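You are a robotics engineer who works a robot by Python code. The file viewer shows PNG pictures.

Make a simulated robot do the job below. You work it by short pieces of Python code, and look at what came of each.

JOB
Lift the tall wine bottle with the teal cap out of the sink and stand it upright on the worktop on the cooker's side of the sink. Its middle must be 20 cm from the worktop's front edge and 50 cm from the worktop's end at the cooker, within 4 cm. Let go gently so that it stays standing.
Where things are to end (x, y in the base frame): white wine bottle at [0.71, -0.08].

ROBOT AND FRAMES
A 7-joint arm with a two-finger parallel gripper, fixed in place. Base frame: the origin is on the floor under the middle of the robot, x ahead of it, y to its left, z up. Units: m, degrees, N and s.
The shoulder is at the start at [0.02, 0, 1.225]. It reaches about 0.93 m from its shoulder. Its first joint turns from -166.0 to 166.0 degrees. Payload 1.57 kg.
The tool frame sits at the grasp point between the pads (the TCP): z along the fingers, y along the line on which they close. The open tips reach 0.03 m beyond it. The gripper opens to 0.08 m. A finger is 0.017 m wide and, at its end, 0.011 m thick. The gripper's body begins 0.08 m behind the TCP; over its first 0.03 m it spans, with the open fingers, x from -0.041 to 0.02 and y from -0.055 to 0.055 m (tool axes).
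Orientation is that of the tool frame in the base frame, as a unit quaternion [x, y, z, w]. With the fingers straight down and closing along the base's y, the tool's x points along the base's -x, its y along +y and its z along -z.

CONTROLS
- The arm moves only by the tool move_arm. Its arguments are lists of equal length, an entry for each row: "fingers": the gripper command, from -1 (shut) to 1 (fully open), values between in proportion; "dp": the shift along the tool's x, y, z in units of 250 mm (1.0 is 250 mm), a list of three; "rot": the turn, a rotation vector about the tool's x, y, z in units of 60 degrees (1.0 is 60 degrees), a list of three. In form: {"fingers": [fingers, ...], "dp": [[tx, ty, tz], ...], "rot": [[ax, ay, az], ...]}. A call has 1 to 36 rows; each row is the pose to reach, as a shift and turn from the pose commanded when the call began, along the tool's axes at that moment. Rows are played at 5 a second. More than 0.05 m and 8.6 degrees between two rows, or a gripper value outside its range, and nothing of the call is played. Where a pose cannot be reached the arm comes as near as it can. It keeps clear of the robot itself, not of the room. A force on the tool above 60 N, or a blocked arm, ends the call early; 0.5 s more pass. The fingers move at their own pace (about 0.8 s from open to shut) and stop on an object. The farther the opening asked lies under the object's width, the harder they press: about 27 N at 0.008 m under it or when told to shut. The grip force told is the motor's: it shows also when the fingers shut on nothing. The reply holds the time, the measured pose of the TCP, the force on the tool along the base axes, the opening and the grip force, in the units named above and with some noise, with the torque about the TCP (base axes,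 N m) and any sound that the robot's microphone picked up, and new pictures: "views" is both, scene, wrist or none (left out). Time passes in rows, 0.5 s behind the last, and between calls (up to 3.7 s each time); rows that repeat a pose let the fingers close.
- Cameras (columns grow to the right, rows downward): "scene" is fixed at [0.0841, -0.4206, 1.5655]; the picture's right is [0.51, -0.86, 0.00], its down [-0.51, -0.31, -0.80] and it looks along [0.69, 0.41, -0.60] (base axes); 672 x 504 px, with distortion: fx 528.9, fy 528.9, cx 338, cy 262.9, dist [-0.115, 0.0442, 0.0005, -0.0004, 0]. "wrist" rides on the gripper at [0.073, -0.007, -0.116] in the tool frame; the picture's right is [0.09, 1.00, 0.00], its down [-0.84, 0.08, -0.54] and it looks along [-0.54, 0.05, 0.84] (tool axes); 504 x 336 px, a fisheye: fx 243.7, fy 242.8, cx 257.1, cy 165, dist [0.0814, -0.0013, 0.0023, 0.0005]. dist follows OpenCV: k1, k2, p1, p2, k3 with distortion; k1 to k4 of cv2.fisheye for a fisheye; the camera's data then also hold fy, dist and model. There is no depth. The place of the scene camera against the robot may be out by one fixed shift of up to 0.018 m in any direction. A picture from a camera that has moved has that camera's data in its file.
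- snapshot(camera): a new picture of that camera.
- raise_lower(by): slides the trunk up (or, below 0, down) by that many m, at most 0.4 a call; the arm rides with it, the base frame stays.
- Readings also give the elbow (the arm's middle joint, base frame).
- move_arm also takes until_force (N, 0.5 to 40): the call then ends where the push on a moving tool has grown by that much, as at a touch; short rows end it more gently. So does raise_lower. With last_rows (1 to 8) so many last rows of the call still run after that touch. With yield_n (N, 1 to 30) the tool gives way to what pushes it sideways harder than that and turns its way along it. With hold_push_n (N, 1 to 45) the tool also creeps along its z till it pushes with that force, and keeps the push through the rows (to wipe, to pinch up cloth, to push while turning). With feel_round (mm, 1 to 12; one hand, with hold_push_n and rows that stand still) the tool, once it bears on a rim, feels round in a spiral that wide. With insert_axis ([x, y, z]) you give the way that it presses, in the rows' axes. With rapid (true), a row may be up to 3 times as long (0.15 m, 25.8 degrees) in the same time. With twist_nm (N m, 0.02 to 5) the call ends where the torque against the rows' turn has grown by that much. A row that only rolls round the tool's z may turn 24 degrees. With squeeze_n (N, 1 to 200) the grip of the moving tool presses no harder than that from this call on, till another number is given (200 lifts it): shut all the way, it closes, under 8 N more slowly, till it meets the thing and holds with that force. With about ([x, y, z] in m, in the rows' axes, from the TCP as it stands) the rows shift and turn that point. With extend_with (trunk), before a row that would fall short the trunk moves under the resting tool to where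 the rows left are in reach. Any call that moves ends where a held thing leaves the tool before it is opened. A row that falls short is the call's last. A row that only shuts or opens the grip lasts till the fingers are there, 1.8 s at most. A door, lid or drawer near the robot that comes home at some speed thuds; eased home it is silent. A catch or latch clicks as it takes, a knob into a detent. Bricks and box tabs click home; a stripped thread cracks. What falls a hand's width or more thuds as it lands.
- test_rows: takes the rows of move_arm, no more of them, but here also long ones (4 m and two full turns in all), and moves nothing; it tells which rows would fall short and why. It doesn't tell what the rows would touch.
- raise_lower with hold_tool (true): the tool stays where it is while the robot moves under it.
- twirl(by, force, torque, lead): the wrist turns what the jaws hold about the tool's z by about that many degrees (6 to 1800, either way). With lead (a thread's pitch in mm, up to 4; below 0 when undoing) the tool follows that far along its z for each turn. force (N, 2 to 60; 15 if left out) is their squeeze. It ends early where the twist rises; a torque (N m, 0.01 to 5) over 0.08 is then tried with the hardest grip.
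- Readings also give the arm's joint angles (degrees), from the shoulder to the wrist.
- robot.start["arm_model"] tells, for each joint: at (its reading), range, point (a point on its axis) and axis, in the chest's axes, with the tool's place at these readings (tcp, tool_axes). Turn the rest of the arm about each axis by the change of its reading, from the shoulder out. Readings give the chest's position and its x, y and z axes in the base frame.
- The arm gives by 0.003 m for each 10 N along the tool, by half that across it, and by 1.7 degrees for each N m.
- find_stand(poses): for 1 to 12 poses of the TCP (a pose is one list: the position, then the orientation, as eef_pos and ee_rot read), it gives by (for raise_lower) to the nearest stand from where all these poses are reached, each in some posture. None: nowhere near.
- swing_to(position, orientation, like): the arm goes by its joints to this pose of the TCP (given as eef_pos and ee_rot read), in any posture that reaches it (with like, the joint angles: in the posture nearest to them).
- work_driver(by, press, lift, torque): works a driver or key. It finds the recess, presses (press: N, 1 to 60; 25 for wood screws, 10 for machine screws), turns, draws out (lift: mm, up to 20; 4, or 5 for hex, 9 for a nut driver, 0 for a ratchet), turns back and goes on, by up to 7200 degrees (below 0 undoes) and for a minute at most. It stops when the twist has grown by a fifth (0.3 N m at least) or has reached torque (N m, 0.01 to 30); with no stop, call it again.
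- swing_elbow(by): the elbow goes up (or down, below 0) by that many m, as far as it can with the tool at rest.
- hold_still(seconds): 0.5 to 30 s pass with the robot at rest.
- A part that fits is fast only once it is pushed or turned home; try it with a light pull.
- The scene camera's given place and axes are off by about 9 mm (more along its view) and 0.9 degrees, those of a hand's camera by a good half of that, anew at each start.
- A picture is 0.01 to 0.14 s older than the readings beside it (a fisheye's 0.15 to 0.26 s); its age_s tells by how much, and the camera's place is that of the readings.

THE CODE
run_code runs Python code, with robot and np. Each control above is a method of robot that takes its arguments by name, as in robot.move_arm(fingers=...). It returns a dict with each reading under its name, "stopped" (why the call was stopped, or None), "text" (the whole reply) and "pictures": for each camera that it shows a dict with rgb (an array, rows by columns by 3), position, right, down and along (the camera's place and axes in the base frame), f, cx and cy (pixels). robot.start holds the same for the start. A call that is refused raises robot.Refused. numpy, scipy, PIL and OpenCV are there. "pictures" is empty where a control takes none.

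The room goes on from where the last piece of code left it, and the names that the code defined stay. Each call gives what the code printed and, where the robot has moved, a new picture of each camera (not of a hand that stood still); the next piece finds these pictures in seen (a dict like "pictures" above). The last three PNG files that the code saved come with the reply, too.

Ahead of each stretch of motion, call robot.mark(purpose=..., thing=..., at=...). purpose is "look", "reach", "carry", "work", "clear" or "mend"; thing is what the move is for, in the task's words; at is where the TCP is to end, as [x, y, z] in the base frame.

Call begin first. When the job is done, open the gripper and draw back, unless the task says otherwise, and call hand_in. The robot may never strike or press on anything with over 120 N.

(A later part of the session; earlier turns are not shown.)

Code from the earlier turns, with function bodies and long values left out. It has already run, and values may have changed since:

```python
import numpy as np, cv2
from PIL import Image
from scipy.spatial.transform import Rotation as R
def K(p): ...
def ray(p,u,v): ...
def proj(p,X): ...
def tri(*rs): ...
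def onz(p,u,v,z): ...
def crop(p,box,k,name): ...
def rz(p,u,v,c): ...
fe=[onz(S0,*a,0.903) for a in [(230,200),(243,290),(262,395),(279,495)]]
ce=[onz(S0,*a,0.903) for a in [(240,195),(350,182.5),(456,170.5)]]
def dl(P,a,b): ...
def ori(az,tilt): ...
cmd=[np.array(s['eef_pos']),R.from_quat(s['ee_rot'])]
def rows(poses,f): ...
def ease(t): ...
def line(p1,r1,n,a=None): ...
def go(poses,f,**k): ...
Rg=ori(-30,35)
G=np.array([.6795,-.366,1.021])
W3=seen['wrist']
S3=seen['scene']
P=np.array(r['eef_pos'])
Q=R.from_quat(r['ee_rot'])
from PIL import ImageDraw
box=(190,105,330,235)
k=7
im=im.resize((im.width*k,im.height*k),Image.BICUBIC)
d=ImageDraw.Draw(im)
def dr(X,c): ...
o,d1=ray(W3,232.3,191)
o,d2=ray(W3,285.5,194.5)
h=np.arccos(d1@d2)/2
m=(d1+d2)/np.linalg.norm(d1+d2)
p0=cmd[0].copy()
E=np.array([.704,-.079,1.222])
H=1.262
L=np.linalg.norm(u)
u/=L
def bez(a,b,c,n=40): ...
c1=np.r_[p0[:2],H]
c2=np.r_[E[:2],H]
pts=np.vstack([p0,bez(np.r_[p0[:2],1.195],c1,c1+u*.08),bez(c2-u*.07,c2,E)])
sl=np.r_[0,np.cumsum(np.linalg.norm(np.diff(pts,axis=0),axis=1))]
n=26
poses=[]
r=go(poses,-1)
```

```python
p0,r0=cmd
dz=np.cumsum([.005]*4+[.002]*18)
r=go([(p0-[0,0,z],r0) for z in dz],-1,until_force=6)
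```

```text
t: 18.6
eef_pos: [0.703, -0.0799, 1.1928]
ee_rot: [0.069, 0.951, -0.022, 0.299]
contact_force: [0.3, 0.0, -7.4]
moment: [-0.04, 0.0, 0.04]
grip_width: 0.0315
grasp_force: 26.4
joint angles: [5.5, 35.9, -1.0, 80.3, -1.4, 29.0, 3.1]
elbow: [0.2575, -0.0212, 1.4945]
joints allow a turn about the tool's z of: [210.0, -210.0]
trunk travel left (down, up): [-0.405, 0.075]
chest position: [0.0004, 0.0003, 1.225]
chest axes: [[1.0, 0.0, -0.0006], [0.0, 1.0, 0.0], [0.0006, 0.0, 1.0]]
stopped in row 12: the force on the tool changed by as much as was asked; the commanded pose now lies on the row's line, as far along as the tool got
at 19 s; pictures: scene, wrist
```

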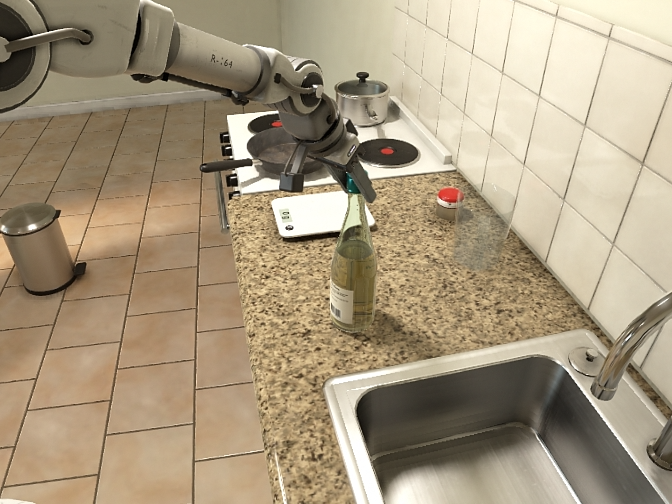

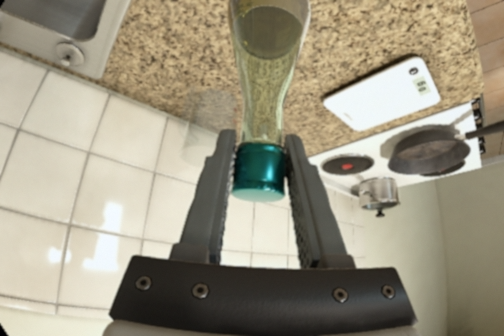

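```python
p0,r0=cmd
r=go([(p0-[0,0,z],r0) for z in (.001,.002)],-1)
```

```text
t: 19.4
eef_pos: [0.7026, -0.08, 1.1928]
ee_rot: [0.068, 0.951, -0.022, 0.3]
contact_force: [-0.3, 0.5, -4.0]
moment: [0.0, -0.02, -0.02]
grip_width: 0.0315
grasp_force: 26.8
joint angles: [5.6, 35.9, -1.0, 80.4, -1.3, 28.8, 3.0]
elbow: [0.2567, -0.0258, 1.4958]
joints allow a turn about the tool's z of: [210.0, -210.0]
trunk travel left (down, up): [-0.405, 0.075]
chest position: [0.0001, 0.0003, 1.2251]
chest axes: [[1.0, 0.0, -0.0003], [0.0, 1.0, 0.0], [0.0003, 0.0, 1.0]]
at 19 s; pictures: scene, wrist
```

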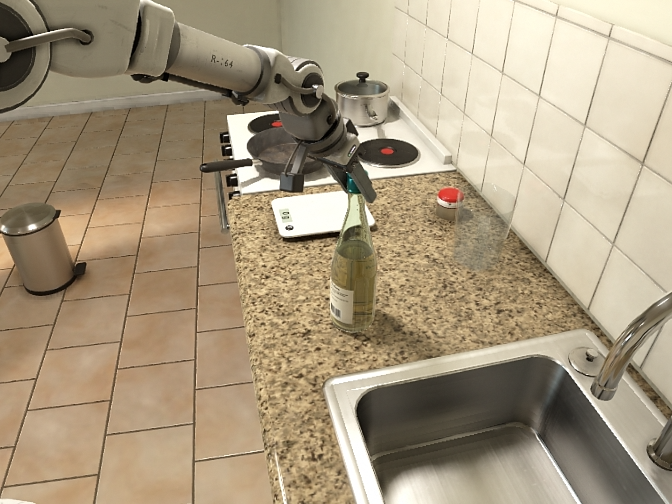

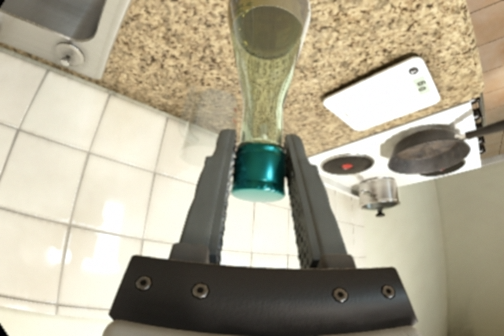

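```python
p0,r0=cmd
B=p0-0.14*r0.apply([0,0,1])
robot.mark(purpose="clear",thing="wine bottle with the teal cap",at=B.tolist())
r=go([(p0,r0)]*5+line(B,r0,8),[-.25,-.1,.2,.6,1]+[1]*8)
```

```text
t: 24.2
eef_pos: [0.6233, -0.0681, 1.3052]
ee_rot: [0.069, 0.951, -0.023, 0.301]
contact_force: [-0.7, -0.2, 0.5]
moment: [-0.01, 0.01, -0.02]
grip_width: 0.0798
grasp_force: 0.0
joint angles: [4.7, 17.9, -1.4, 89.3, -1.7, 37.7, 3.4]
elbow: [0.1626, -0.0099, 1.5555]
joints allow a turn about the tool's z of: [210.0, -210.0]
trunk travel left (down, up): [-0.405, 0.075]
chest position: [-0.0002, -0.0022, 1.2248]
chest axes: [[1.0, 0.0, 0.0], [0.0, 1.0, 0.0], [0.0, 0.0, 1.0]]
at 24 s; pictures: scene, wrist
```

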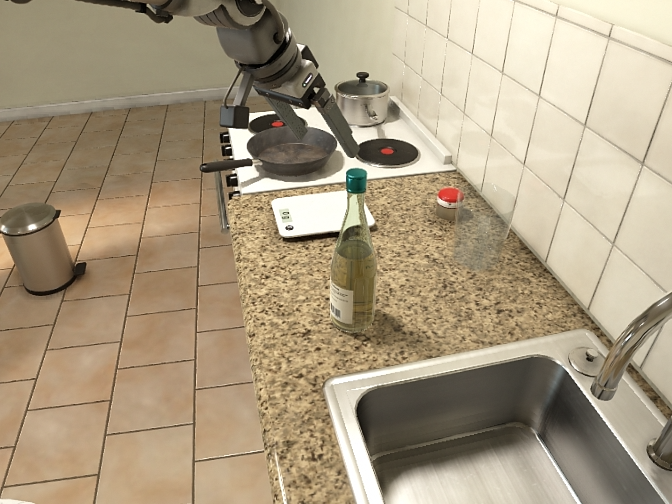

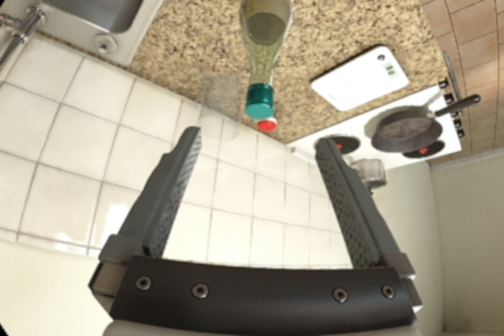

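```python
S=seen['scene'];W=seen['wrist']
X,e=tri(ray(S,356.5,173.5),ray(W,258.5,111));print(X,e)
b=np.r_[X[:2],.903];print(dl(b,fe[0],fe[-1]),dl(b,ce[0],ce[-1]))
nb=onz(S,352,333,.903);v=nb-S['position'];v[2]=0;b2=nb+.038*v/np.linalg.norm(v);print(b2,dl(b2,fe[0],fe[-1]),dl(b2,ce[0],ce[-1]))
```

```text
[ 0.7149 -0.0779  1.2021] [0.0031221394548740333, 0.0031221394548738243]
0.18782910691768323 0.5139189185997757
[ 0.7139 -0.0753  0.903 ] 0.18527002162559847 0.5128032512076788
at 24 s; pictures: none, as the robot has not moved
```

Request:
hand_in()

```text
Handed in.
```

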